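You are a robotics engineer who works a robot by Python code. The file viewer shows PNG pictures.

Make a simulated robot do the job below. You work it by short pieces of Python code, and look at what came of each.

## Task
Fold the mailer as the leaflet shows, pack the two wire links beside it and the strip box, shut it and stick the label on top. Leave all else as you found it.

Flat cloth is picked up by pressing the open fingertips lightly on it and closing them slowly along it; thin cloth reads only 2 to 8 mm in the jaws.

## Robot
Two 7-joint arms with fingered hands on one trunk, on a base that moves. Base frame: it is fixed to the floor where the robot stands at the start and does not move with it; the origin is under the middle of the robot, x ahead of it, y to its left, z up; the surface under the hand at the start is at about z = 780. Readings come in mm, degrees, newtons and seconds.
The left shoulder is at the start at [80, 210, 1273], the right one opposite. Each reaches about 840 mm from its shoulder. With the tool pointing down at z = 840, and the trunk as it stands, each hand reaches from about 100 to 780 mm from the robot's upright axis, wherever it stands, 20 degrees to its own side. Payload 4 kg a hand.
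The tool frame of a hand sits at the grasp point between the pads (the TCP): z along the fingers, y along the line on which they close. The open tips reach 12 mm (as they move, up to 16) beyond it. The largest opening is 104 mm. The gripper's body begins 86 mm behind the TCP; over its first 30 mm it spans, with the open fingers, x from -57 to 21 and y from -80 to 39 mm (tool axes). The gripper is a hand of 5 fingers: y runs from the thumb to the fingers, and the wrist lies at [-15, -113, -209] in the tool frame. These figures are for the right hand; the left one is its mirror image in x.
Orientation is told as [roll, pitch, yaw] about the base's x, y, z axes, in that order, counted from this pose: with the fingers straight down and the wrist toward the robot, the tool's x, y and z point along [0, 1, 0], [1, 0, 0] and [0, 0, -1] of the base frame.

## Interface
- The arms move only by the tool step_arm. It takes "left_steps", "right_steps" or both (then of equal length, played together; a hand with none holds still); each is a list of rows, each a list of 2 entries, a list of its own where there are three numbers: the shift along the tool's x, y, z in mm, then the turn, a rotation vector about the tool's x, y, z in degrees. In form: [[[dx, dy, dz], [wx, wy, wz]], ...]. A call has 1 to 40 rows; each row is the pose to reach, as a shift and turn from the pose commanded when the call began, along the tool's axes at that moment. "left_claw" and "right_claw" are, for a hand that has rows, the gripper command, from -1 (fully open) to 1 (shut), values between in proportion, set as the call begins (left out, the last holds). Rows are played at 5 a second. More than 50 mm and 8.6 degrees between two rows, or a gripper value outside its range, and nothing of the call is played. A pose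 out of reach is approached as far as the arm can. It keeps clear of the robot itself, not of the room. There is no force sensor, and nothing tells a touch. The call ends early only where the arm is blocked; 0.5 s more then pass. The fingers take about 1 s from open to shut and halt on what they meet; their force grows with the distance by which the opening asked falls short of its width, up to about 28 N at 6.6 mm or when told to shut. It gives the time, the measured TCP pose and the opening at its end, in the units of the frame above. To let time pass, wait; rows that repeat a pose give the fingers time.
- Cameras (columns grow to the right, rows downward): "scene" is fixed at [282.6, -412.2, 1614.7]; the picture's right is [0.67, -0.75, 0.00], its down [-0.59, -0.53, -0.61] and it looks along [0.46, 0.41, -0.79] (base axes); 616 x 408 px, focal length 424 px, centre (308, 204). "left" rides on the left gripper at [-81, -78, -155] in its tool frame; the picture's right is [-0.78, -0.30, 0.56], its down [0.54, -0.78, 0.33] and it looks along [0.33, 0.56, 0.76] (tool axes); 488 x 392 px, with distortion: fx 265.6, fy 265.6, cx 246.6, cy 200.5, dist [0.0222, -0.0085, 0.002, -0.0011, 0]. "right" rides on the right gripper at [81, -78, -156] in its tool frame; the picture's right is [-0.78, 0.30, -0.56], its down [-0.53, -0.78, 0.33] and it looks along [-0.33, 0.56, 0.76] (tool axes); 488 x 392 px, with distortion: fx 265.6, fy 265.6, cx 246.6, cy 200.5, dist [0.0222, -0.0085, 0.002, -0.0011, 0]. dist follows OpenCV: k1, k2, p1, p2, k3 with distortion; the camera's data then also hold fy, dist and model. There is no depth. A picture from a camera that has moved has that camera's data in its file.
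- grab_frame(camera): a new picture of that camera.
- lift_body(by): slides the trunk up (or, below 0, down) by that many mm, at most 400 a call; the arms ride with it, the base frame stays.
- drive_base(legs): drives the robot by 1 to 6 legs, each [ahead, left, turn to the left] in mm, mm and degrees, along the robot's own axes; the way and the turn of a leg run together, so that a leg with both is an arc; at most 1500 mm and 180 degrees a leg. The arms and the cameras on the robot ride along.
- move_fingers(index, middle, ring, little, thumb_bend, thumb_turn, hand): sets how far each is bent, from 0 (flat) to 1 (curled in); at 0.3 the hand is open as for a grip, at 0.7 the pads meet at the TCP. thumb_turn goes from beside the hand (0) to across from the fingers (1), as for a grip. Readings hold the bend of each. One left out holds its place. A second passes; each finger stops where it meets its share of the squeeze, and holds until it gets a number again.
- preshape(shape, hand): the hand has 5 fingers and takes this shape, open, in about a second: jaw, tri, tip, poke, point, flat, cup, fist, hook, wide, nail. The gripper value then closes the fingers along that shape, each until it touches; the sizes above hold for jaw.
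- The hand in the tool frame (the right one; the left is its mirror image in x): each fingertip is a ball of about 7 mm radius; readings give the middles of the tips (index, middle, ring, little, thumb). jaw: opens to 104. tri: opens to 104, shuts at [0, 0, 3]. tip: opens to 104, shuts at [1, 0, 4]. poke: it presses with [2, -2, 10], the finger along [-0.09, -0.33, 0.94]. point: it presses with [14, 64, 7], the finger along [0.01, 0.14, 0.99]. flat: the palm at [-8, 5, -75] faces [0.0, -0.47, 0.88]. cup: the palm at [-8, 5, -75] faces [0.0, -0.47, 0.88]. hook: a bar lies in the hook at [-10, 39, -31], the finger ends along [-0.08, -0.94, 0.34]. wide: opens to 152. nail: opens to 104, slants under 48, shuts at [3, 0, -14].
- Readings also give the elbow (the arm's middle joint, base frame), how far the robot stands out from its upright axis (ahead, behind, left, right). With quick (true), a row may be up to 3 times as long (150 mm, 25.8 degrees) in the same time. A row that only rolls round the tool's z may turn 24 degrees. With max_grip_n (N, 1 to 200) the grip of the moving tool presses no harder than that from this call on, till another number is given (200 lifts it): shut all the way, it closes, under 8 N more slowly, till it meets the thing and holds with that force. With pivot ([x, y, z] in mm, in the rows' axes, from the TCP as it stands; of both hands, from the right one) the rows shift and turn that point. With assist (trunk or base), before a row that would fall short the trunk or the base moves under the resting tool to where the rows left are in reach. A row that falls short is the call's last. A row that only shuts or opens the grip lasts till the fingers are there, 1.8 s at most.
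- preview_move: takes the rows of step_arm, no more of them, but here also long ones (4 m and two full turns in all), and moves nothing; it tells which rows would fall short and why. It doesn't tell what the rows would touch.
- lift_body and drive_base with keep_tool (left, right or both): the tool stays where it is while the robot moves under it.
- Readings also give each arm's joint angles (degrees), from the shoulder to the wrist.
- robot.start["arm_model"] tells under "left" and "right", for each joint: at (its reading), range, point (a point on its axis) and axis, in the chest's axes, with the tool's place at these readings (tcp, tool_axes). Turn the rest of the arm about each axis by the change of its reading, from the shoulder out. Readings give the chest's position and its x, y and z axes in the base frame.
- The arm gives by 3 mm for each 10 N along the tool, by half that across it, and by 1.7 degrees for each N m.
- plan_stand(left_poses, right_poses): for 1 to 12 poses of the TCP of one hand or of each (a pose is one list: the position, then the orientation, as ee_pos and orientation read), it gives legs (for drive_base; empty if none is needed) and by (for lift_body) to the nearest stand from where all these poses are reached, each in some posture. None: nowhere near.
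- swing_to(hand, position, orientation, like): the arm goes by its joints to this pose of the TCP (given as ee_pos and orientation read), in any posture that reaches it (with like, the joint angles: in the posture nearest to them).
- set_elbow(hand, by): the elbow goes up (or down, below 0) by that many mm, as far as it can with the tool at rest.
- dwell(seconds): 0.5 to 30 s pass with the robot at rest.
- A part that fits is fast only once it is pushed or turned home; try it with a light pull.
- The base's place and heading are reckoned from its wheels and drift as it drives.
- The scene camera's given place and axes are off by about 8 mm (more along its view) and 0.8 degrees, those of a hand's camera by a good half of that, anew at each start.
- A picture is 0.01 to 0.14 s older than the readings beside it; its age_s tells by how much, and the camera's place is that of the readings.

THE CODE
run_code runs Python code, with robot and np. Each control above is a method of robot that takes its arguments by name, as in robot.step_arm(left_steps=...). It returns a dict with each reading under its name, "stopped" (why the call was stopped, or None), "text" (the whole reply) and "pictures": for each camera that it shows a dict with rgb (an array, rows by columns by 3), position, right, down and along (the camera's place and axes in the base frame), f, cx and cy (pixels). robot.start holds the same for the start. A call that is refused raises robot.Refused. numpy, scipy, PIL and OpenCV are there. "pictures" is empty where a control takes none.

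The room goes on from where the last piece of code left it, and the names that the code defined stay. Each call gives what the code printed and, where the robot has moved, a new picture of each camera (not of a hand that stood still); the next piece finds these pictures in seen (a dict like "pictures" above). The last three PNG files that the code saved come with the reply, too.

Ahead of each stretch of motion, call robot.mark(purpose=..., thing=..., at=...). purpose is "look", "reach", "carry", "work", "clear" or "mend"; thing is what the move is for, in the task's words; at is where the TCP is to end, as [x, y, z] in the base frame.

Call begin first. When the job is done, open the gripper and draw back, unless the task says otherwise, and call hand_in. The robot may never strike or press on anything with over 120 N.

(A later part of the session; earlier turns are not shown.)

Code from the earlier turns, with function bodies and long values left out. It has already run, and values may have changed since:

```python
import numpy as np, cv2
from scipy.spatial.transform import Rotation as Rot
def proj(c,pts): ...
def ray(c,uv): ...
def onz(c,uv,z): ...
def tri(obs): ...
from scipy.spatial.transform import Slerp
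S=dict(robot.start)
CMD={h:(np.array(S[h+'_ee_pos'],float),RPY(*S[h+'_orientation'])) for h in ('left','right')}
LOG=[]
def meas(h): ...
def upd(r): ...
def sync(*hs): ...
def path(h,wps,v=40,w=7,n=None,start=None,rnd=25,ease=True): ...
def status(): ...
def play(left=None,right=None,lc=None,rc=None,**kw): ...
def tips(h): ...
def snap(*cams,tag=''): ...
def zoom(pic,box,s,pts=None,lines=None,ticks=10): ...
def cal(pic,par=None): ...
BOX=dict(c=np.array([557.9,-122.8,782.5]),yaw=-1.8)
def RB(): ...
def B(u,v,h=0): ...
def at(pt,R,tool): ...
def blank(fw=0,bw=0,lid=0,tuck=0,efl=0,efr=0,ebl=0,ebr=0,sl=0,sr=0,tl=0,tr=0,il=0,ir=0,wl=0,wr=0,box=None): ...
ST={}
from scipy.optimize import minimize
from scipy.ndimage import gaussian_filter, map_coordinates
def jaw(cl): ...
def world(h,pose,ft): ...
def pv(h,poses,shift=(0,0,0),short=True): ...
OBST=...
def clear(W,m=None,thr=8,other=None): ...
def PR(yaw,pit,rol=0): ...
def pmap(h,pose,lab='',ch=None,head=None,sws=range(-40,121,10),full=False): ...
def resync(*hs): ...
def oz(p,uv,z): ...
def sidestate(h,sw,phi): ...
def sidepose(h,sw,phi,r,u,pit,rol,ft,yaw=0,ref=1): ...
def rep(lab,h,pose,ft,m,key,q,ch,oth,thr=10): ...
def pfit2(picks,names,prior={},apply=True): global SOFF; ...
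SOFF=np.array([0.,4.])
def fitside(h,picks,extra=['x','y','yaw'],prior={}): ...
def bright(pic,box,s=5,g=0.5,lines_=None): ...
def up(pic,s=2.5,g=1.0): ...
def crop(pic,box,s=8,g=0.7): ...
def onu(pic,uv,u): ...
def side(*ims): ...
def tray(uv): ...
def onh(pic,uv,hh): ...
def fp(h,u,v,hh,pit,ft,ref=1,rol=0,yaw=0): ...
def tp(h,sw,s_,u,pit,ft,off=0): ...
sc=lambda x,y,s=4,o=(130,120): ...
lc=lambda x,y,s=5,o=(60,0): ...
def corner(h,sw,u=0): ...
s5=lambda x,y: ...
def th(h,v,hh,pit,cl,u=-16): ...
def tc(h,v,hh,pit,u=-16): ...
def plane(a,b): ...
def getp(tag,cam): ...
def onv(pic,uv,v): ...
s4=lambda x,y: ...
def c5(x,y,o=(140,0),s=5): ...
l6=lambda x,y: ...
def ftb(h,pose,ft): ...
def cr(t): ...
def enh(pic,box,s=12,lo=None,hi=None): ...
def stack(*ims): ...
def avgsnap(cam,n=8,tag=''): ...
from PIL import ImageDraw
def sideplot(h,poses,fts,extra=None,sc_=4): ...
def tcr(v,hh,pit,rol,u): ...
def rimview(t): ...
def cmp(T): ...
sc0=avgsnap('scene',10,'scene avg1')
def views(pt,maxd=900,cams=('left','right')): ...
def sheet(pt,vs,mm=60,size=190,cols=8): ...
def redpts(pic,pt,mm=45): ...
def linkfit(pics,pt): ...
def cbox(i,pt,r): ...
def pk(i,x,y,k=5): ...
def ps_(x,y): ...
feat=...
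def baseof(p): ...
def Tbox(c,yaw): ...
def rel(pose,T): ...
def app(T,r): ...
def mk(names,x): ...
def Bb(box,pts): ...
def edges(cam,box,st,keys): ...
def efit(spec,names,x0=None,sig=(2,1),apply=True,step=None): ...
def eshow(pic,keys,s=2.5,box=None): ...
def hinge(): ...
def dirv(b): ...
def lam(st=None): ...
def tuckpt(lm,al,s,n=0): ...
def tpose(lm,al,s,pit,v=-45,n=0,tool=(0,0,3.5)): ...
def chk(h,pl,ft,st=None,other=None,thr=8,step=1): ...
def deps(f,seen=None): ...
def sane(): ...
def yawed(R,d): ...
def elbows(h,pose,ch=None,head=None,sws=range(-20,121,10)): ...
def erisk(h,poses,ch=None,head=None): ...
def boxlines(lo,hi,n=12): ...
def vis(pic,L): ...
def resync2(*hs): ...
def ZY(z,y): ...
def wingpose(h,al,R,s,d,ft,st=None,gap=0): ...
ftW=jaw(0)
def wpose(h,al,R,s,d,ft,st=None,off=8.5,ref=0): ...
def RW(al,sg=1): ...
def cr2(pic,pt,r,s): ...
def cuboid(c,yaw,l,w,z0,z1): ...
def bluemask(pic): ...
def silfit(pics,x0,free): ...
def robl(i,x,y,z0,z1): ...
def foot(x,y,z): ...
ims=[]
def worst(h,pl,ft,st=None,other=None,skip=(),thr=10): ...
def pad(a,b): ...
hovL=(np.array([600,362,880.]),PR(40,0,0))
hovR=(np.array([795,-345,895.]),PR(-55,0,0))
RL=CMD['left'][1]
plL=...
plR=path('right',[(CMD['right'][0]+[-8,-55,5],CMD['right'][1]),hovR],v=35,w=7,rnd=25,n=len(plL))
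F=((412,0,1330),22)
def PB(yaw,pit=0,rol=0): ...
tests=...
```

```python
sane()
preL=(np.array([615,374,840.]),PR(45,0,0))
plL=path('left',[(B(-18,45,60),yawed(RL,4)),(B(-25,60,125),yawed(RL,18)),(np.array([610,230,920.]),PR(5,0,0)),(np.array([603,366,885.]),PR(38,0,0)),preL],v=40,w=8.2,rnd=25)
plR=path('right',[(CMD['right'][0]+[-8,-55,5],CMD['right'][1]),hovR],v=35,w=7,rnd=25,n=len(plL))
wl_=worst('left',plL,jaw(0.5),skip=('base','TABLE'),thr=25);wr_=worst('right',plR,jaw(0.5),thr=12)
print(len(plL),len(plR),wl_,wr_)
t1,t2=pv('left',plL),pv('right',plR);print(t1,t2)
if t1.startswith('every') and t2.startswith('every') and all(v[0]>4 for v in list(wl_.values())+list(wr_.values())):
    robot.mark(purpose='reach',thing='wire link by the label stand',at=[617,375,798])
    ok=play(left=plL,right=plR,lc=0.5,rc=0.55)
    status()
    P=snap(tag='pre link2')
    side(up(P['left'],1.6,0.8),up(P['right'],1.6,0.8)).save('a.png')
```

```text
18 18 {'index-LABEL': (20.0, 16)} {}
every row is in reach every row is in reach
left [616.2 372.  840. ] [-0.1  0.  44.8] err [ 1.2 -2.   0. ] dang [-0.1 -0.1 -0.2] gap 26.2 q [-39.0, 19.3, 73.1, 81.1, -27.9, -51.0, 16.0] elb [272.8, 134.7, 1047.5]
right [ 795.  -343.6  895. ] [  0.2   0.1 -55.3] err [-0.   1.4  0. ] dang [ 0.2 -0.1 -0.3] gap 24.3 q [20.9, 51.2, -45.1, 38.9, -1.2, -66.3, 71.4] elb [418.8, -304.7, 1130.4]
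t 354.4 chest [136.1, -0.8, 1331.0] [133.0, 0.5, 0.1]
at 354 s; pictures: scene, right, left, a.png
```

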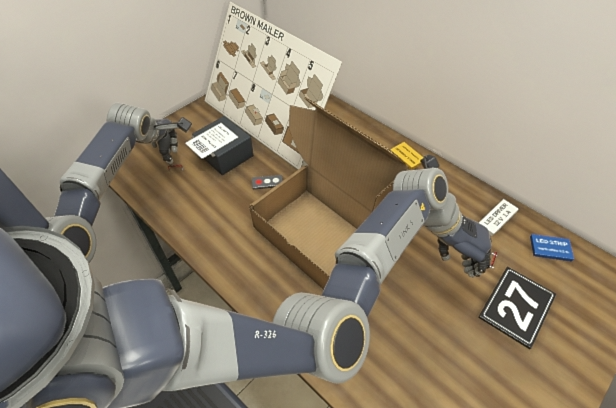

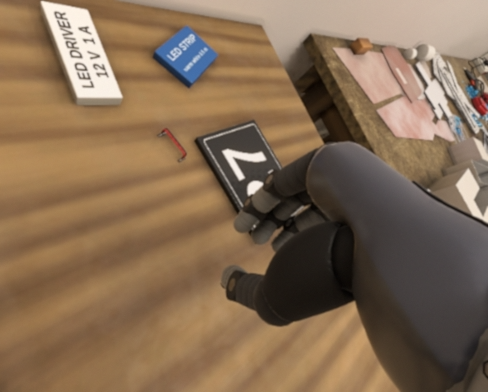

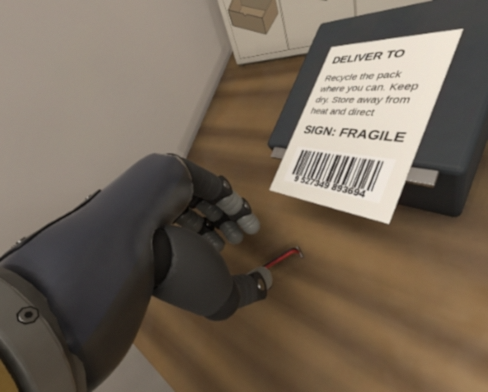

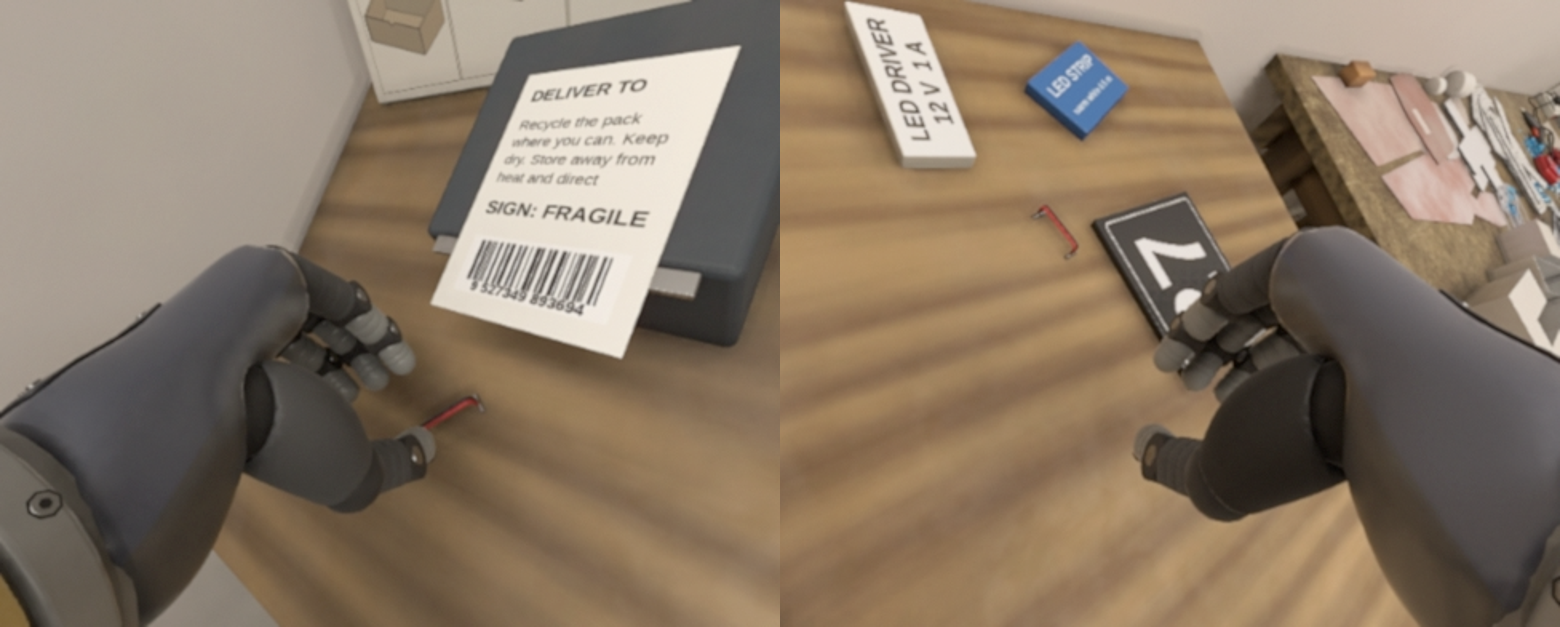

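```python
pl_=avgsnap('left',8,'link2 avg');pr_=avgsnap('right',8,'link1 avg');ps0=avgsnap('scene',6,'s avg2')
side(crop(pl_,(250,230,320,290),10,0.6),crop(pr_,(145,115,205,175),10,0.7)).save('a.png')
crop(pl_,(250,0,488,240),5,0.8).save('b.png')
crop(ps0,(150,135,200,185),14,0.7).save('c.png')
```

```text
at 354 s; pictures: a.png, b.png, c.png
```

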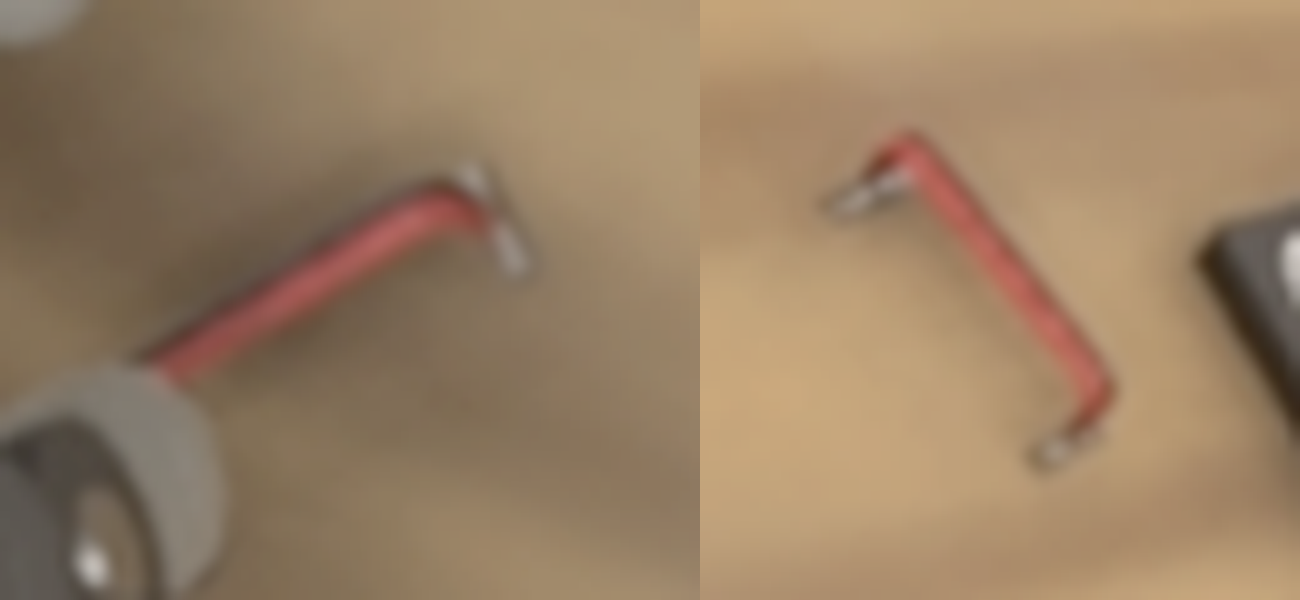

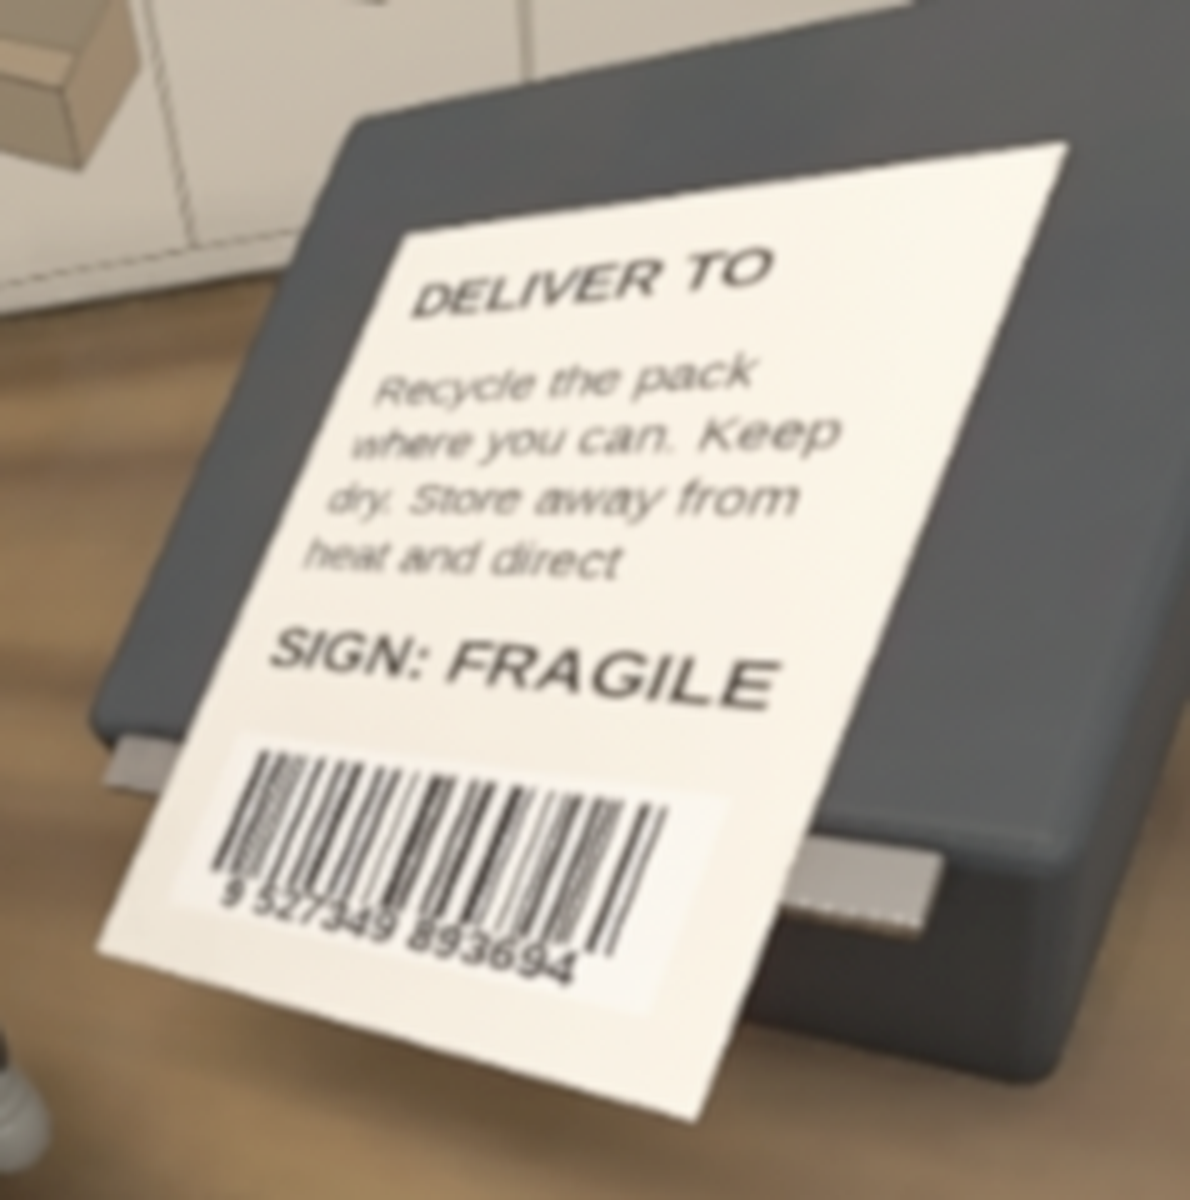

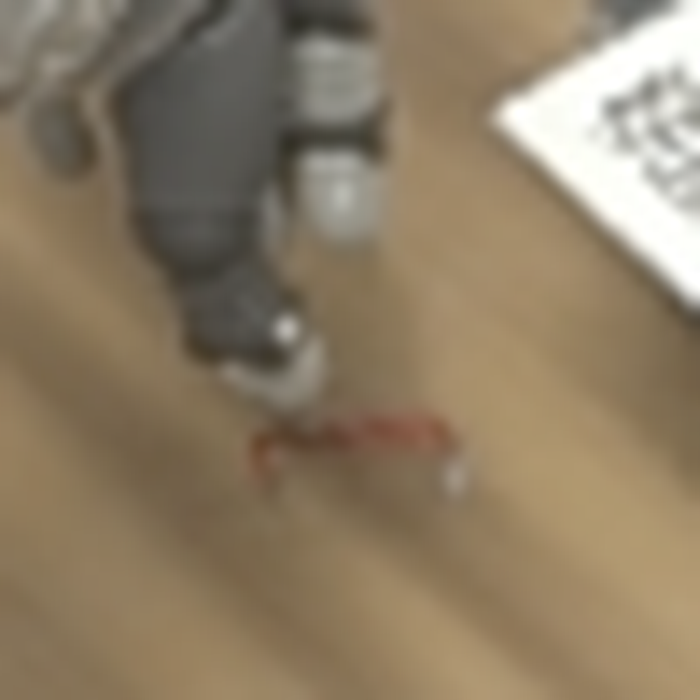

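```python
cl_,cr_=cal(pl_),cal(pr_)
px=lambda x,y:(250+x/10-.5,230+y/10-.5)
f1,f2=onz(cl_,px(468,165),782),onz(cl_,px(523,275),782);print('foot2',f1,f2,(f1+f2)/2,np.linalg.norm(f1-f2))
for z in (790,792,794,796):
    a_,b_=onz(cl_,px(160,372),z),onz(cl_,px(410,212),z);d=(b_-a_)/np.linalg.norm(b_-a_);n=np.array([-d[1],d[0],0])
    print(z,np.round(a_,1),np.round(b_,1),round(np.degrees(np.arctan2(d[1],d[0])),1),'foot off line',round(((f1+f2)/2-a_)@n,1))
px=lambda x,y:(145+(x-700)/10-.5,115+y/10-.5)
fa,fb=onz(cr_,px(868,193),782),onz(cr_,px(1072,445),782);print('feet1',fa,fb,np.linalg.norm(fa-fb))
for z in (790,792,794,796):
    a_,b_=onz(cr_,px(915,158),z),onz(cr_,px(1092,378),z);d=(b_-a_)/np.linalg.norm(b_-a_);n=np.array([-d[1],d[0],0])
    print(z,np.round(a_,1),np.round(b_,1),round(np.degrees(np.arctan2(d[1],d[0])),1),'feet off line',round((fa-a_)@n,1),round((fb-a_)@n,1))
px=lambda x,y:(250+x/5-.5,y/5-.5)
LBL=dict(FL=px(94,950),FR=px(697,1123),BR=px(1070,141),BL=px(404,235))
for z in (852,854,856,858):
    q=np.array([onz(cl_,LBL[k],z) for k in ('FL','FR','BR','BL')]);print(z,np.round(q[:,:2],1).tolist(),np.round(np.linalg.norm(q-np.roll(q,1,0),axis=1),1))
print('blade',[np.round(onz(cl_,px(*p),851),1) for p in ((104,785),(920,928),(945,853))],'foot',np.round(onz(cl_,px(1035,1083),781),1),'leaflet',[np.round(onz(cl_,px(*p),781),1) for p in ((0,320),(280,275))])
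for k in ('FL','FR','BR','BL'): print(k,tri([(cl_,LBL[k]),feat['label '+k][0]]))
```

```text
foot2 [634.06 366.05 782.  ] [626.51 357.94 782.  ] [630.28 362.   782.  ] 11.080540624595262
790 [607.7 384.4 790. ] [628.2 365.8 790. ] -42.2 foot off line -1.4
792 [607.8 383.1 792. ] [628.1 364.7 792. ] -42.2 foot off line -0.6
794 [608.  381.9 794. ] [628.1 363.7 794. ] -42.2 foot off line 0.3
796 [608.1 380.7 796. ] [628.  362.6 796. ] -42.2 foot off line 1.1
feet1 [ 941.38 -392.66  782.  ] [ 906.17 -401.07  782.  ] 36.20574797705334
790 [ 940.6 -395.5  790. ] [ 910.4 -402.6  790. ] -166.6 feet off line -2.5 -2.5
792 [ 939.6 -394.2  792. ] [ 909.7 -401.4  792. ] -166.6 feet off line -1.1 -1.1
794 [ 938.7 -393.   794. ] [ 909.  -400.1  794. ] -166.6 feet off line 0.3 0.3
796 [ 937.7 -391.8  796. ] [ 908.2 -398.8  796. ] -166.6 feet off line 1.7 1.7
852 [[661.2, 363.9], [654.3, 285.3], [770.8, 275.5], [777.6, 354.0]] [116.9  78.9 116.9  78.7]
854 [[660.6, 362.4], [653.8, 284.9], [768.7, 275.3], [775.5, 352.6]] [115.3  77.8 115.3  77.6]
856 [[660.1, 360.9], [653.4, 284.5], [766.7, 275.0], [773.3, 351.3]] [113.7  76.7 113.7  76.5]
858 [[659.5, 359.4], [652.9, 284.1], [764.6, 274.7], [771.2, 349.9]] [112.1  75.6 112.1  75.5]
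blade [array([686.7, 373. , 851. ]), array([678.2, 271.3, 851. ]), array([686.2, 270.8, 851. ])] foot [685.6 262.4 781. ] leaflet [array([854.5, 519.3, 781. ]), array([850.1, 431. , 781. ])]
FL (array([660.57, 362.14, 854.29]), [array([ 0.1, -0. ]), array([-0., -0.])])
FR (array([653.82, 285.28, 852.74]), [array([-0.4,  0.6]), array([ 0.1, -0.1])])
BR (array([769.26, 275.34, 853.54]), [array([ 0., -0.]), array([-0.,  0.])])
BL (array([776.34, 353.28, 853.9 ]), [array([-0.5, -0.7]), array([0. , 0.2])])
at 354 s; pictures: none, as the robot has not moved
```

```python
sane();sync('left') if False else None
LABEL=dict(FL=np.array([660.6,362.4,854]),FR=np.array([653.8,284.9,854]),BR=np.array([768.7,275.3,854]),BL=np.array([775.5,352.6,854]))
eL=meas('left')[0]-CMD['left'][0]
g2=at((616.9,374.2,792.6),PR(47.8,0,0),(-1,0,3.8));g2=(g2[0]-eL*[0.6,0.6,0],g2[1])
pl=path('left',[g2],v=12)
print(worst('left',pl,jaw(0.5),thr=20))
ok=play(left=pl)
status();print(np.round(tips('left'),1))
P=snap('left',tag='over link2');crop(P['left'],(190,170,330,310),6,0.6).save('a.png')
```

```text
{'thumb-LINK2': (-11.0, 4), 'index-LINK2': (-10.0, 4), 'middle-LINK2': (-3.0, 3), 'middle-TABLE3': (4.0, 4), 'index-TABLE3': (5.0, 4), 'thumb-TABLE3': (5.0, 4), 'ring-TABLE3': (8.0, 4), 'ring-LINK2': (9.0, 3), 'palm-LABEL': (15.0, 4), 'index-LABEL': (20.0, 3)}
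left [617.  376.  794.2] [ 0.   0.3 47.4] err [ 1.6 -0.1 -2.2] dang [-0.2  0.2 -0.4] gap 26.2 q [-35.4, 20.5, 73.0, 71.6, -32.7, -43.3, 21.2] elb [281.2, 133.6, 1049.1]
right [ 794.8 -343.8  895. ] [  0.2   0.2 -55.3] err [-0.2  1.2  0. ] dang [ 0.3 -0.  -0.3] gap 24.3 q [21.0, 51.2, -45.1, 39.0, -1.2, -66.4, 71.4] elb [418.8, -304.7, 1130.4]
t 355.6 chest [136.3, -0.8, 1331.0] [133.0, 0.5, 0.1]
[[635.4 386.2 790.1]
 [623.  398.5 789.7]
 [610.5 409.1 795.3]
 [601.8 421.1 805.9]
 [602.4 360.2 791.9]]
at 356 s; pictures: scene, left, a.png
```

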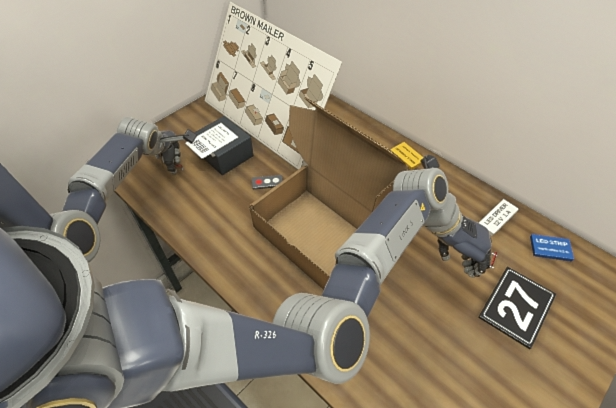

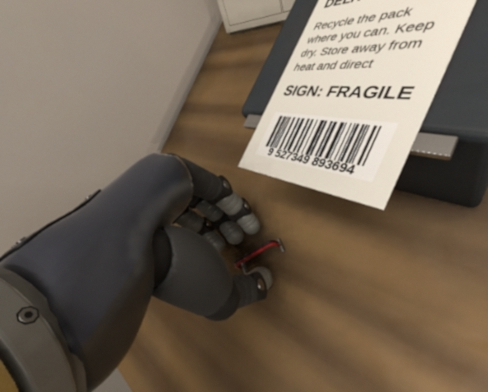

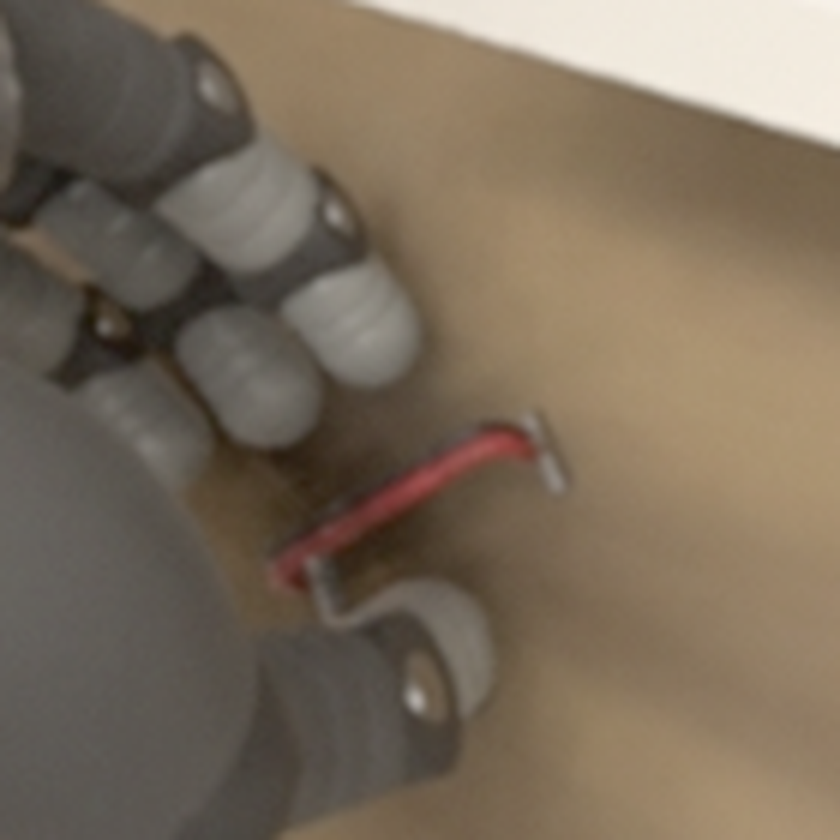

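```python
gg=(CMD['left'][0]+[-0.7,-0.7,1.8],CMD['left'][1])
ok=play(left=[gg]*4,lc=1,max_grip_n=8)
print(S['left_finger_gap'])
robot.mark(purpose='carry',thing='wire link into the mailer',at=[float(x) for x in B(25,60,20)])
ok=play(left=path('left',[(gg[0]+[-5,-3,45],gg[1])],v=14))
status()
P=snap('left',tag='link2 up');crop(P['left'],(190,170,330,310),6,0.6).save('a.png')
```

```text
0.2
left [609.4 372.4 842. ] [ 0.   0.2 47.5] err [-0.3  0.  -1.2] dang [-0.1  0.1 -0.3] gap 0.2 q [-41.1, 19.1, 74.6, 82.5, -29.8, -52.5, 19.3] elb [268.2, 134.2, 1043.8]
right [ 794.8 -343.9  895. ] [  0.2   0.2 -55.3] err [-0.2  1.1  0. ] dang [ 0.3 -0.  -0.3] gap 24.3 q [21.0, 51.2, -45.0, 39.0, -1.1, -66.4, 71.4] elb [418.8, -304.7, 1130.4]
t 358.1 chest [136.1, -1.0, 1330.9] [133.0, 0.5, 0.1]
at 358 s; pictures: scene, left, a.png
```

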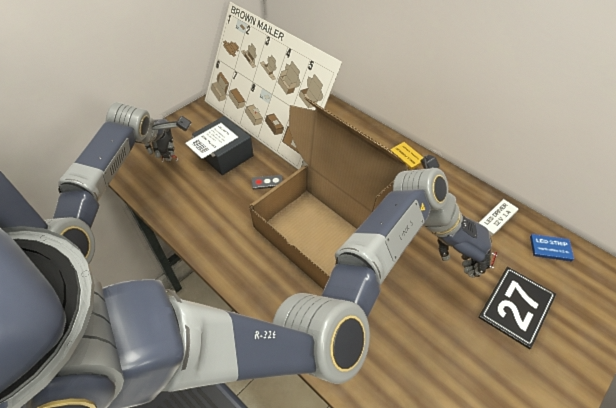

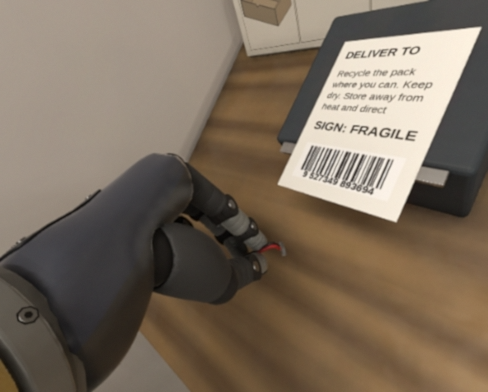

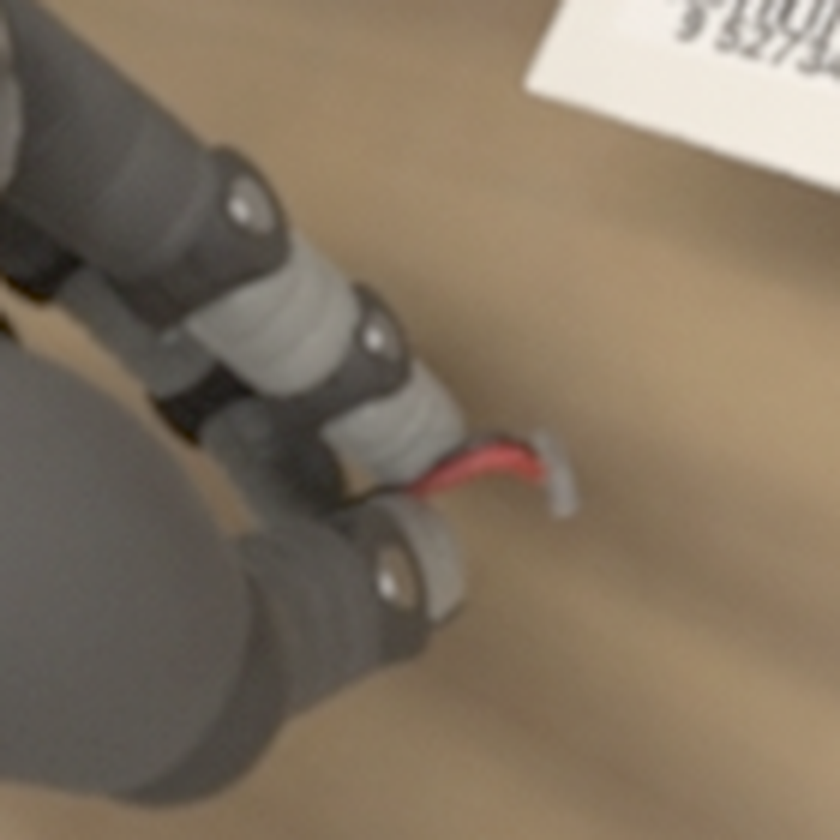

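```python
sane()
efit([(ps0,['tuck','wl','wr','fwtop','outF'])],['x','y','yaw'],apply=True)
plc=(B(20,58,17.5),PB(-15))
pl=path('left',[(np.array([600,345,890.]),PR(40,0,0)),(B(-35,185,135),PB(5)),(B(5,65,115),PB(-12)),(B(19,58,60),PB(-15)),plc],v=36,w=8,rnd=30)
w_=worst('left',pl,jaw(0.95),thr=14,skip=('LINK2',));print(len(pl),w_);t1=pv('left',pl);print(t1)
if t1.startswith('every') and all(v[0]>2 for v in w_.values()):
    ok=play(left=pl)
    status()
    P=snap('left',tag='link2 down');side(up(P['left'],1.6,0.7),crop(P['left'],(190,170,330,310),4,0.6)).save('a.png')
```

```text
[702.5 -60.7 782.5] -2.6 {} score 310.3
18 {'index-base': (5.0, 17), 'middle-base': (5.0, 17), 'thumb-base': (5.0, 17), 'index-TABLE2': (8.0, 17), 'middle-TABLE2': (8.0, 17), 'thumb-TABLE2': (8.0, 17), 'ring-base': (9.0, 17), 'ring-TABLE2': (12.0, 17)}
every row is in reach
left [725.3  -3.1 800.7] [ -0.3  -0.2 -17.5] err [0.2 0.6 0.7] dang [-0.3 -0.1  0.1] gap 0.2 q [-42.4, 37.8, 49.8, 43.3, -19.8, -35.7, -14.7] elb [328.5, 81.4, 1086.4]
right [ 794.6 -343.5  894.1] [  0.2   0.2 -55.3] err [-0.4  1.5 -0.9] dang [ 0.3 -0.  -0.3] gap 24.3 q [21.1, 51.1, -45.1, 39.3, -1.2, -66.5, 71.3] elb [418.9, -303.6, 1130.0]
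t 362.3 chest [135.8, -0.8, 1330.5] [133.0, 0.5, 0.1]
at 362 s; pictures: scene, left, a.png
```

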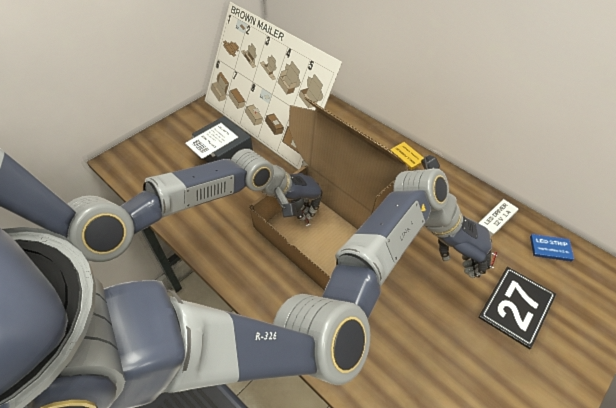

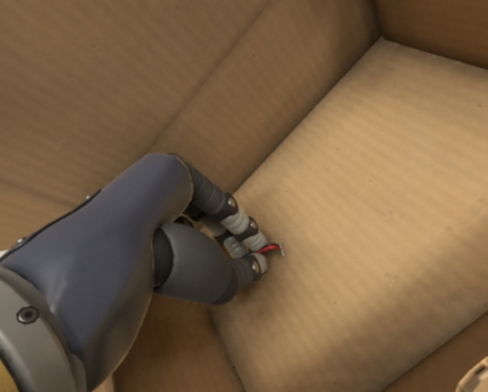

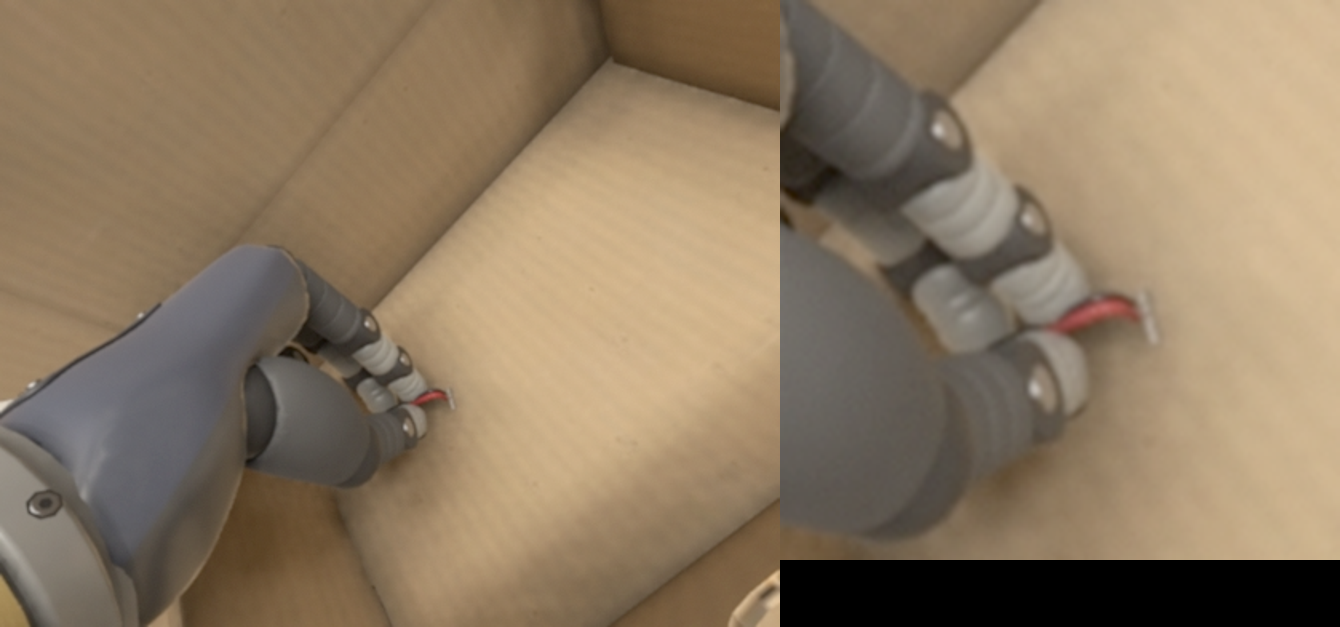

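```python
c=cal(sc0);d=ray(c,(853/2.5,155/2.5));br=onz(c,(752/2.5,422/2.5),781);tr_=c['position']+d*(br[1]-5-c['position'][1])/d[1];print(br,tr_,np.degrees(np.arctan2(tr_[0]-br[0],tr_[2]-br[2])))
sl=(tr_[0]-br[0])/(tr_[2]-br[2]);del OBST['leaflet']
for i,z in enumerate(range(780,int(tr_[2])+1,25)): OBST['leaflet%d'%i]=((br[0]+sl*(z-781),br[1]-6,z),(1020,540,z+25))
del OBST['link2']
def RWL(al): return ZY((0.28+0.22*min(al,140)/140,-0.85,-0.38),(1,0.3,0))
g0L,_=wpose('left',0,RWL(0),64,52,ftW,off=18)
g1L=(g0L[0]+RB()@np.array([-10,62,30]),g0L[1])
dn=(CMD['left'][0]+[0,0,-1.3],CMD['left'][1])
mid=Slerp([0,1],Rot.from_matrix([dn[1],g1L[1]]))
plU=path('left',[(dn[0]+[-2,0,45],dn[1]),(B(5,70,125),mid(0.12).as_matrix()),(B(15,190,175),mid(0.6).as_matrix()),g1L],v=36,w=8,rnd=25,start=dn)
print(len(plU),np.round(g1L[0]),worst('left',plU,[jaw(0.6)],thr=20,skip=('base','TABLE')),pv('left',plU),erisk('left',plU[::3]))
print(worst('left',[g1L,g0L],jaw(0),thr=30))
for x in (133,260,395): print(erisk('left',[g1L],(x,0,1330),0),erisk('right',[hovR],(x,0,1330),0))
pmap('left',g1L,'wait',(395,0,1330),0);pmap('right',hovR,'hov',(395,0,1330),0)
```

```text
[843.21 119.79 781.  ] [ 986.27  114.79 1040.36] 28.88115765070919
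14 [788. 166. 958.] {'middle-bw': (14.0, 0), 'ring-bw': (14.0, 0), 'middle-lid': (18.0, 1), 'ring-lid': (18.0, 1), 'little-tl': (19.0, 2), 'little-il': (19.0, 2), 'little-bw': (20.0, 0)} every row is in reach (131, 'wall', 100, [388.0, 434.0, 1234.0])
{'index-wl': (7.0, 1), 'middle-wl': (9.0, 1), 'ring-wl': (12.0, 1), 'palm-wl': (24.0, 1), 'little-wl': (25.0, 1)}
(156, 'wall', 100, [393.0, 409.0, 1198.0]) (241, 'cabinet', 20, [418.0, -269.0, 1121.0])
(97, 'wall', 110, [454.0, 468.0, 1228.0]) (199, 'cabinet', 20, [423.0, -290.0, 1054.0])
(69, 'wall', 120, [504.0, 496.0, 1242.0]) (196, 'cabinet', 20, [424.0, -286.0, 1044.0])
wait [788. 166. 958.]
    q2q6 +- sw [-40, 100] best -40 [-75, 37, 142, 106, 47, -97, -32] [518, 51, 1079]
    q2q6 ++ sw [-40, 100] best -40 [-75, 37, 142, 106, -133, 97, 148] [518, 51, 1079]
    q2q6 -- sw [-30, -20, -10, 0, 10, 20, 30, 40, 50, 60, 70, 80, 100] best 10 [17, -18, 13, 99, 78, -63, -16] [364, 181, 1051]
    q2q6 -+ sw [-30, -20, -10, 0, 10, 20, 30, 40, 50, 60, 70, 80, 90, 100] best 70 [-59, -46, 40, 100, -45, 20, 143] [356, 407, 1134]
hov [ 795. -345.  895.]
    q2q6 -- sw [-40, -30, -20, -10, 0, 10, 20, 30, 40, 50, 60, 70, 80] best 0 [12, -4, 0, 104, -26, -73, 45] [432, -201, 1033]
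    q2q6 -+ sw [-40, -30, -20, -10, 0, 10, 20] best -30 [93, -21, -61, 106, 148, 61, -158] [479, -83, 1057]
    q2q6 +- sw [-40, -30, -20, 40, 50, 60, 70, 80, 90, 100, 110, 120] best -40 [-79, 36, 115, 110, -42, -56, 16] [503, -52, 1076]
    q2q6 ++ sw [-40, -30, -20, 90, 100, 110, 120] best -30 [-87, 29, 116, 110, 141, 61, -157] [479, -83, 1057]
at 362 s; pictures: scene
```

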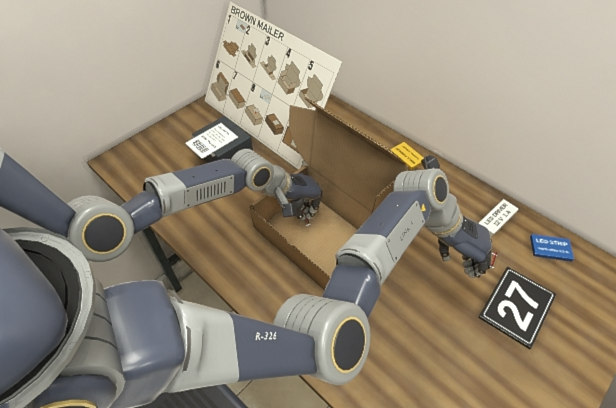

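```python
sane()
ok=play(left=[dn])
robot.mark(purpose='clear',thing='wire link',at=[float(x) for x in g1L[0]])
ok=play(left=[dn,dn]+plU,lc=0.6)
status()
P=snap(tag='link2 in');crop(P['scene'],(230,90,430,320),5,0.8).save('a.png')
```

```text
left [790.5 166.6 956.6] [-67.2  -0.5  15.3] err [ 2.8  0.5 -1.4] dang [-0.2 -0.  -0.1] gap 20.3 q [-14.2, 43.4, 74.1, 49.9, 33.7, -68.3, -28.5] elb [400.3, 143.3, 1109.0]
right [ 794.7 -343.   894.3] [  0.2   0.2 -55.3] err [-0.3  2.  -0.7] dang [ 0.3 -0.  -0.3] gap 24.3 q [21.1, 51.1, -45.1, 39.3, -1.2, -66.5, 71.3] elb [418.9, -303.6, 1130.0]
t 367.5 chest [135.5, -0.6, 1330.8] [133.0, 0.5, 0.1]
at 368 s; pictures: scene, left, a.png
```

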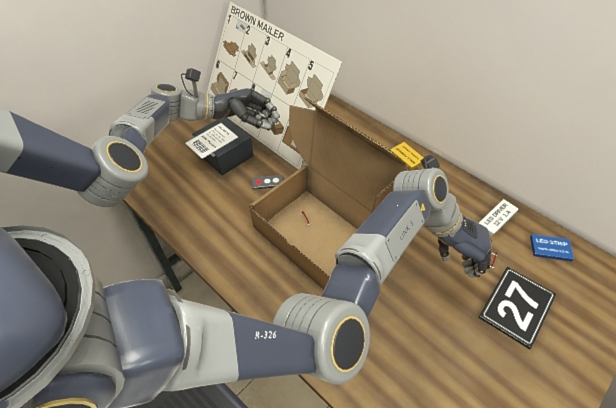

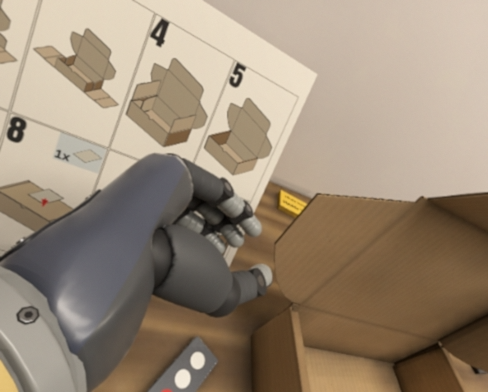

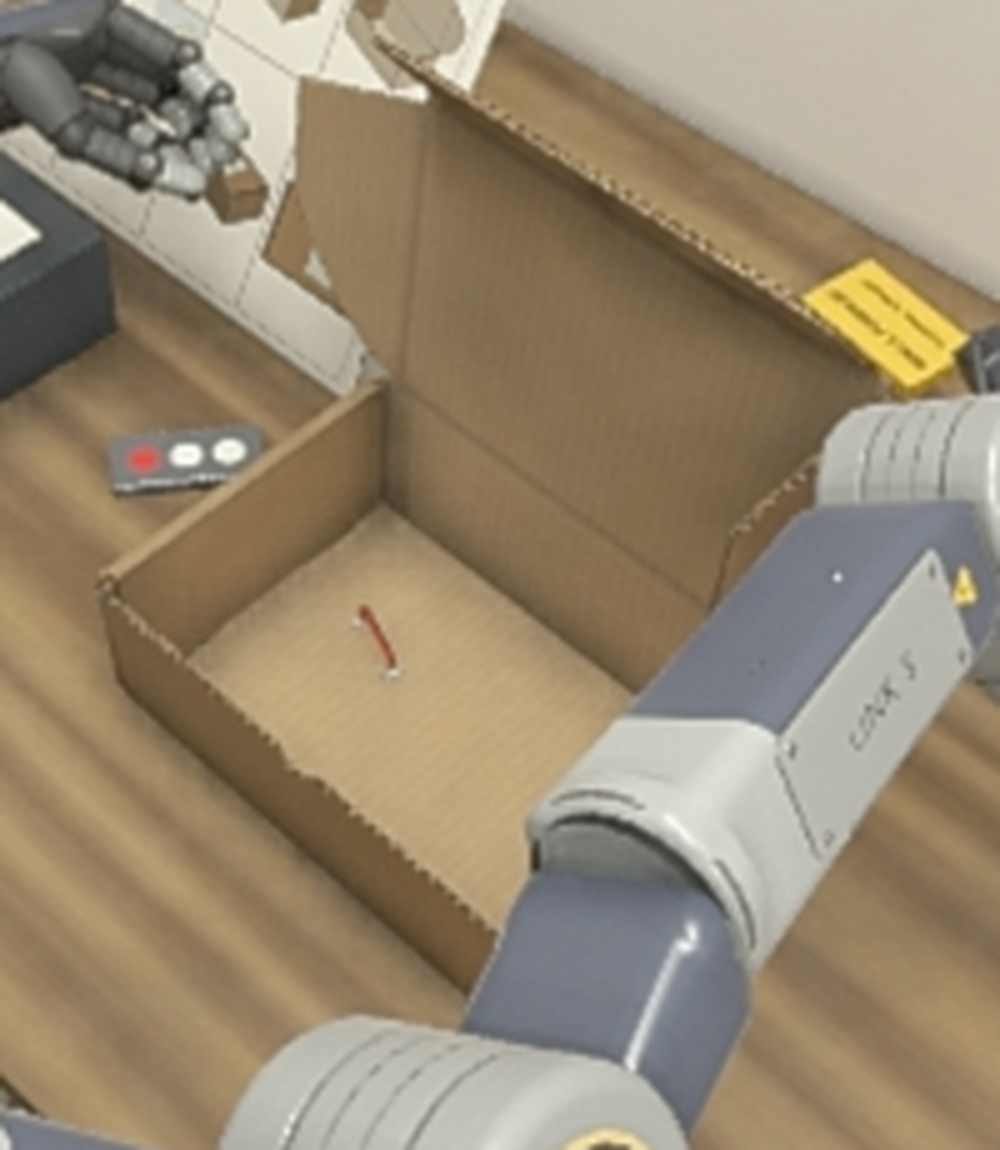

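```python
robot.mark(purpose='reach',thing='far wire link and strip box',at=[924,-397,797])
r=upd(robot.drive_base(legs=[[260,0,0]],keep_tool='both'))
status();print(r['text'][-250:])
resync2()
P=snap(tag='F3')
side(up(P['left'],1.6,0.8),up(P['right'],1.6,0.8)).save('a.png')
```

```text
left [783.5 163.2 956.9] [-67.2  -0.4  15.2] err [-4.2 -2.9 -1.1] dang [-0.2  0.1 -0.2] gap 20.3 q [-72.8, 28.7, 138.2, 98.3, 51.2, -95.3, -30.2] elb [500.1, 50.9, 1076.7]
right [ 789.8 -347.7  894.1] [  0.3   0.1 -55.5] err [-5.2 -2.7 -0.9] dang [ 0.3 -0.2 -0.5] gap 24.3 q [64.2, -6.8, -47.6, 104.6, -27.9, -70.7, 39.9] elb [432.5, -171.6, 1034.3]
t 373.1 chest [388.7, -2.0, 1329.6] [386.6, -1.2, 0.1]
3]
trunk travel left (down, up): [-705.0, 135.0]
robot x, y, heading: [386.6, -1.2, 0.1]
stands out: [446.0, 270.0, 376.0, 413.0]
chest position: [388.7, -2.0, 1329.6]
chest axes: [[1.0, 0.002, -0.0013], [-0.002, 1.0, 0.0003], [0.0013, -0.0003, 1.0]]
left [ 0.7 -0.   0.3] 0.07 [1. 1.]
right [-0.6 -0.   0.7] 0.13 [1. 1.]
at 373 s; pictures: scene, right, left, a.png
```

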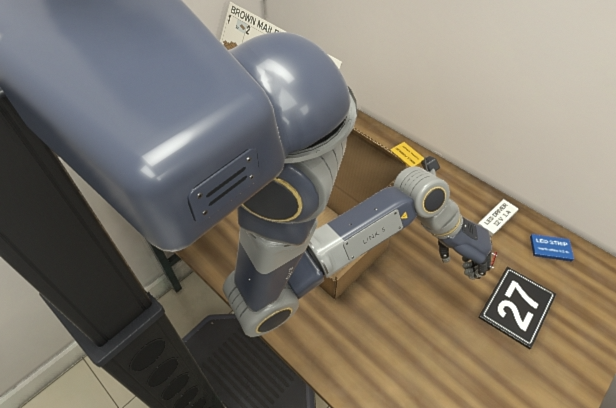

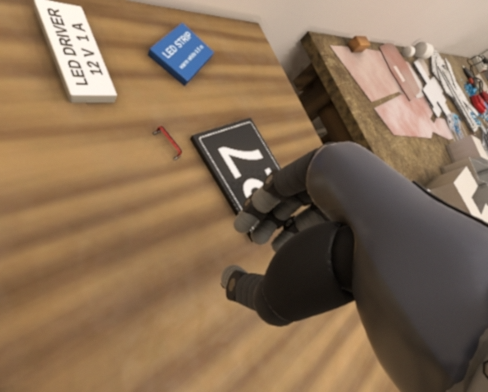

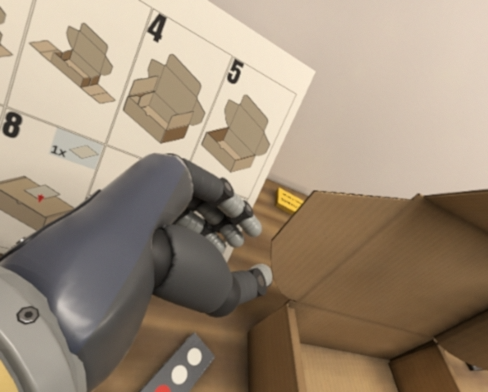

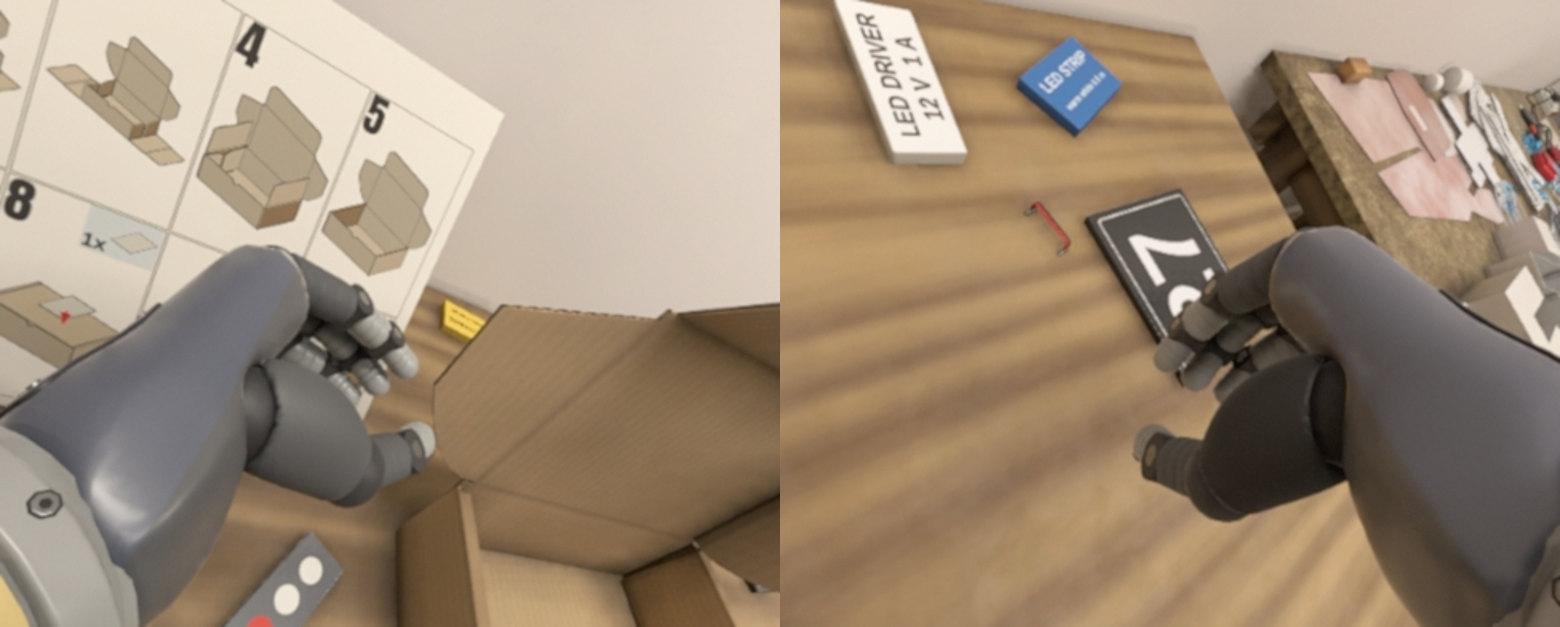

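```python
def staple(c,yaw,L=36.2,H=793.4):
    d=np.array([np.cos(np.radians(yaw)),np.sin(np.radians(yaw)),0]);c=np.array([c[0],c[1],0.]);z=np.array([0,0,1.])
    return np.vstack([np.linspace(c-d*L/2+z*785,c-d*L/2+z*(H-3),4),np.linspace(c-d*(L/2-3)+z*H,c+d*(L/2-3)+z*H,16),np.linspace(c+d*L/2+z*(H-3),c+d*L/2+z*785,4)])
def stfit(pic,x0,dz=0):
    a=pic['rgb'].astype(float);red=(a[...,0]-a[...,1])/(a[...,0]+a[...,1]+20)-0.6*(a[...,1]-a[...,2])/(a[...,2]+a[...,1]+20);c=cal(pic);x=np.array(x0,float)
    for s in (5,2.5,1):
        g=gaussian_filter(red,s)
        def f(x):
            uv=proj(c,staple(x[:2],x[2])+[0,0,dz]);return -map_coordinates(g,[uv[:,1],uv[:,0]],order=3,prefilter=False).mean()*100
        x=minimize(f,x,method='Nelder-Mead',options=dict(initial_simplex=np.vstack([x,x+np.eye(3)*s*0.6]),xatol=.05,fatol=1e-3)).x
    return np.round(x,1)
print(stfit(pr_,(924,-397,13)),stfit(P['right'],(924,-397,13)))
print(silfit([pr_],[1045,-484,-58,85,55,10.7],[0,1,2]),silfit([P['right']],[1045,-484,-58,85,55,10.7],[0,1,2]))
for t in ('link2 in','F3'):
    efit([(getp(t,'left'),['wl','tuck','inB','rimL','inR'])],['x','y','yaw','lid'],apply=False)
print(BOX,ST['lid'])
```

```text
[ 924.6 -397.2   12. ] [ 921.1 -397.8   12. ]
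[1043.3 -483.8  -58.7   85.    55.    10.7] [1040.  -483.6  -58.5   85.    55.    10.7]
[702.5 -63.3 782.5] -3.4 {'lid': np.float64(-2.6)} score 135.2
[699.9 -63.  782.5] -3.5 {'lid': np.float64(-2.5)} score 137.6
{'c': array([702.52, -60.69, 782.5 ]), 'yaw': np.float64(-2.619421271731667), 'tilt': (0, 0)} -1.5587676169950728
at 373 s; pictures: none, as the robot has not moved
```

```python
def shiftworld(d):
    global SOFF
    d=np.array([d[0],d[1],0.]);BOX['c']=BOX['c']+d;SOFF=SOFF-d[:2]
    for k in OBST: OBST[k]=(np.array(OBST[k][0])+d,np.array(OBST[k][1])+d)
    for k in LABEL: LABEL[k]=LABEL[k]+d
shiftworld((-3.2,-0.2));BOX['c'][1]=-62.5;BOX['yaw']=-3.0;ST['lid']=-2.3
del OBST['link1']
sane()
robot.mark(purpose='reach',thing='far wire link',at=[921,-398,797])
r=upd(robot.set_elbow(hand='left',by=-50));print(S['left_elbow'])
resync2('left')
g1=at((921.1,-397.8,792.8),PR(12.5-90,0,0),(1,0,3.8))
pre1=(g1[0]+[0,0,32],g1[1])
pl=path('right',[(g1[0]+[-25,10,70],PR(-72,0,0)),pre1],v=32,w=7,rnd=25)
w_=worst('right',pl,jaw(0.62),thr=25);t1=pv('right',pl);print(len(pl),w_,t1)
if t1.startswith('every') and all(v[0]>8 for v in w_.values()):
    ok=play(right=pl,rc=0.62)
    status()
    P=snap('right',tag='pre link1');print(stfit(P['right'],(921,-398,12)))
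    side(up(P['right'],1.6,0.8),crop(P['right'],(160,180,300,320),4,0.6)).save('a.png')
```

```text
[453.0, 76.3, 1057.8]
left [ 0.3 -0.4  0.4] 0.07 [1. 1.]
7 {} every row is in reach
left [785.1 163.3 956.1] [-67.2  -0.4  15.2] err [ 0.9  0.1 -1.1] dang [ 0.  0. -0.] gap 20.3 q [-91.0, 22.6, 146.0, 98.4, 59.9, -87.2, -24.6] elb [453.8, 78.8, 1059.7]
right [ 918.2 -398.1  825.7] [ -0.4   0.3 -77.2] err [-1.9 -0.1 -2.9] dang [0.2 0.5 0.3] gap 20.6 q [35.6, 32.5, -46.5, 56.0, -14.1, -76.3, 87.2] elb [580.4, -310.8, 1070.7]
t 375.8 chest [389.3, -2.3, 1329.8] [386.5, -1.2, 0.1]
[ 927.9 -397.3   17.4]
at 376 s; pictures: scene, right, a.png
```

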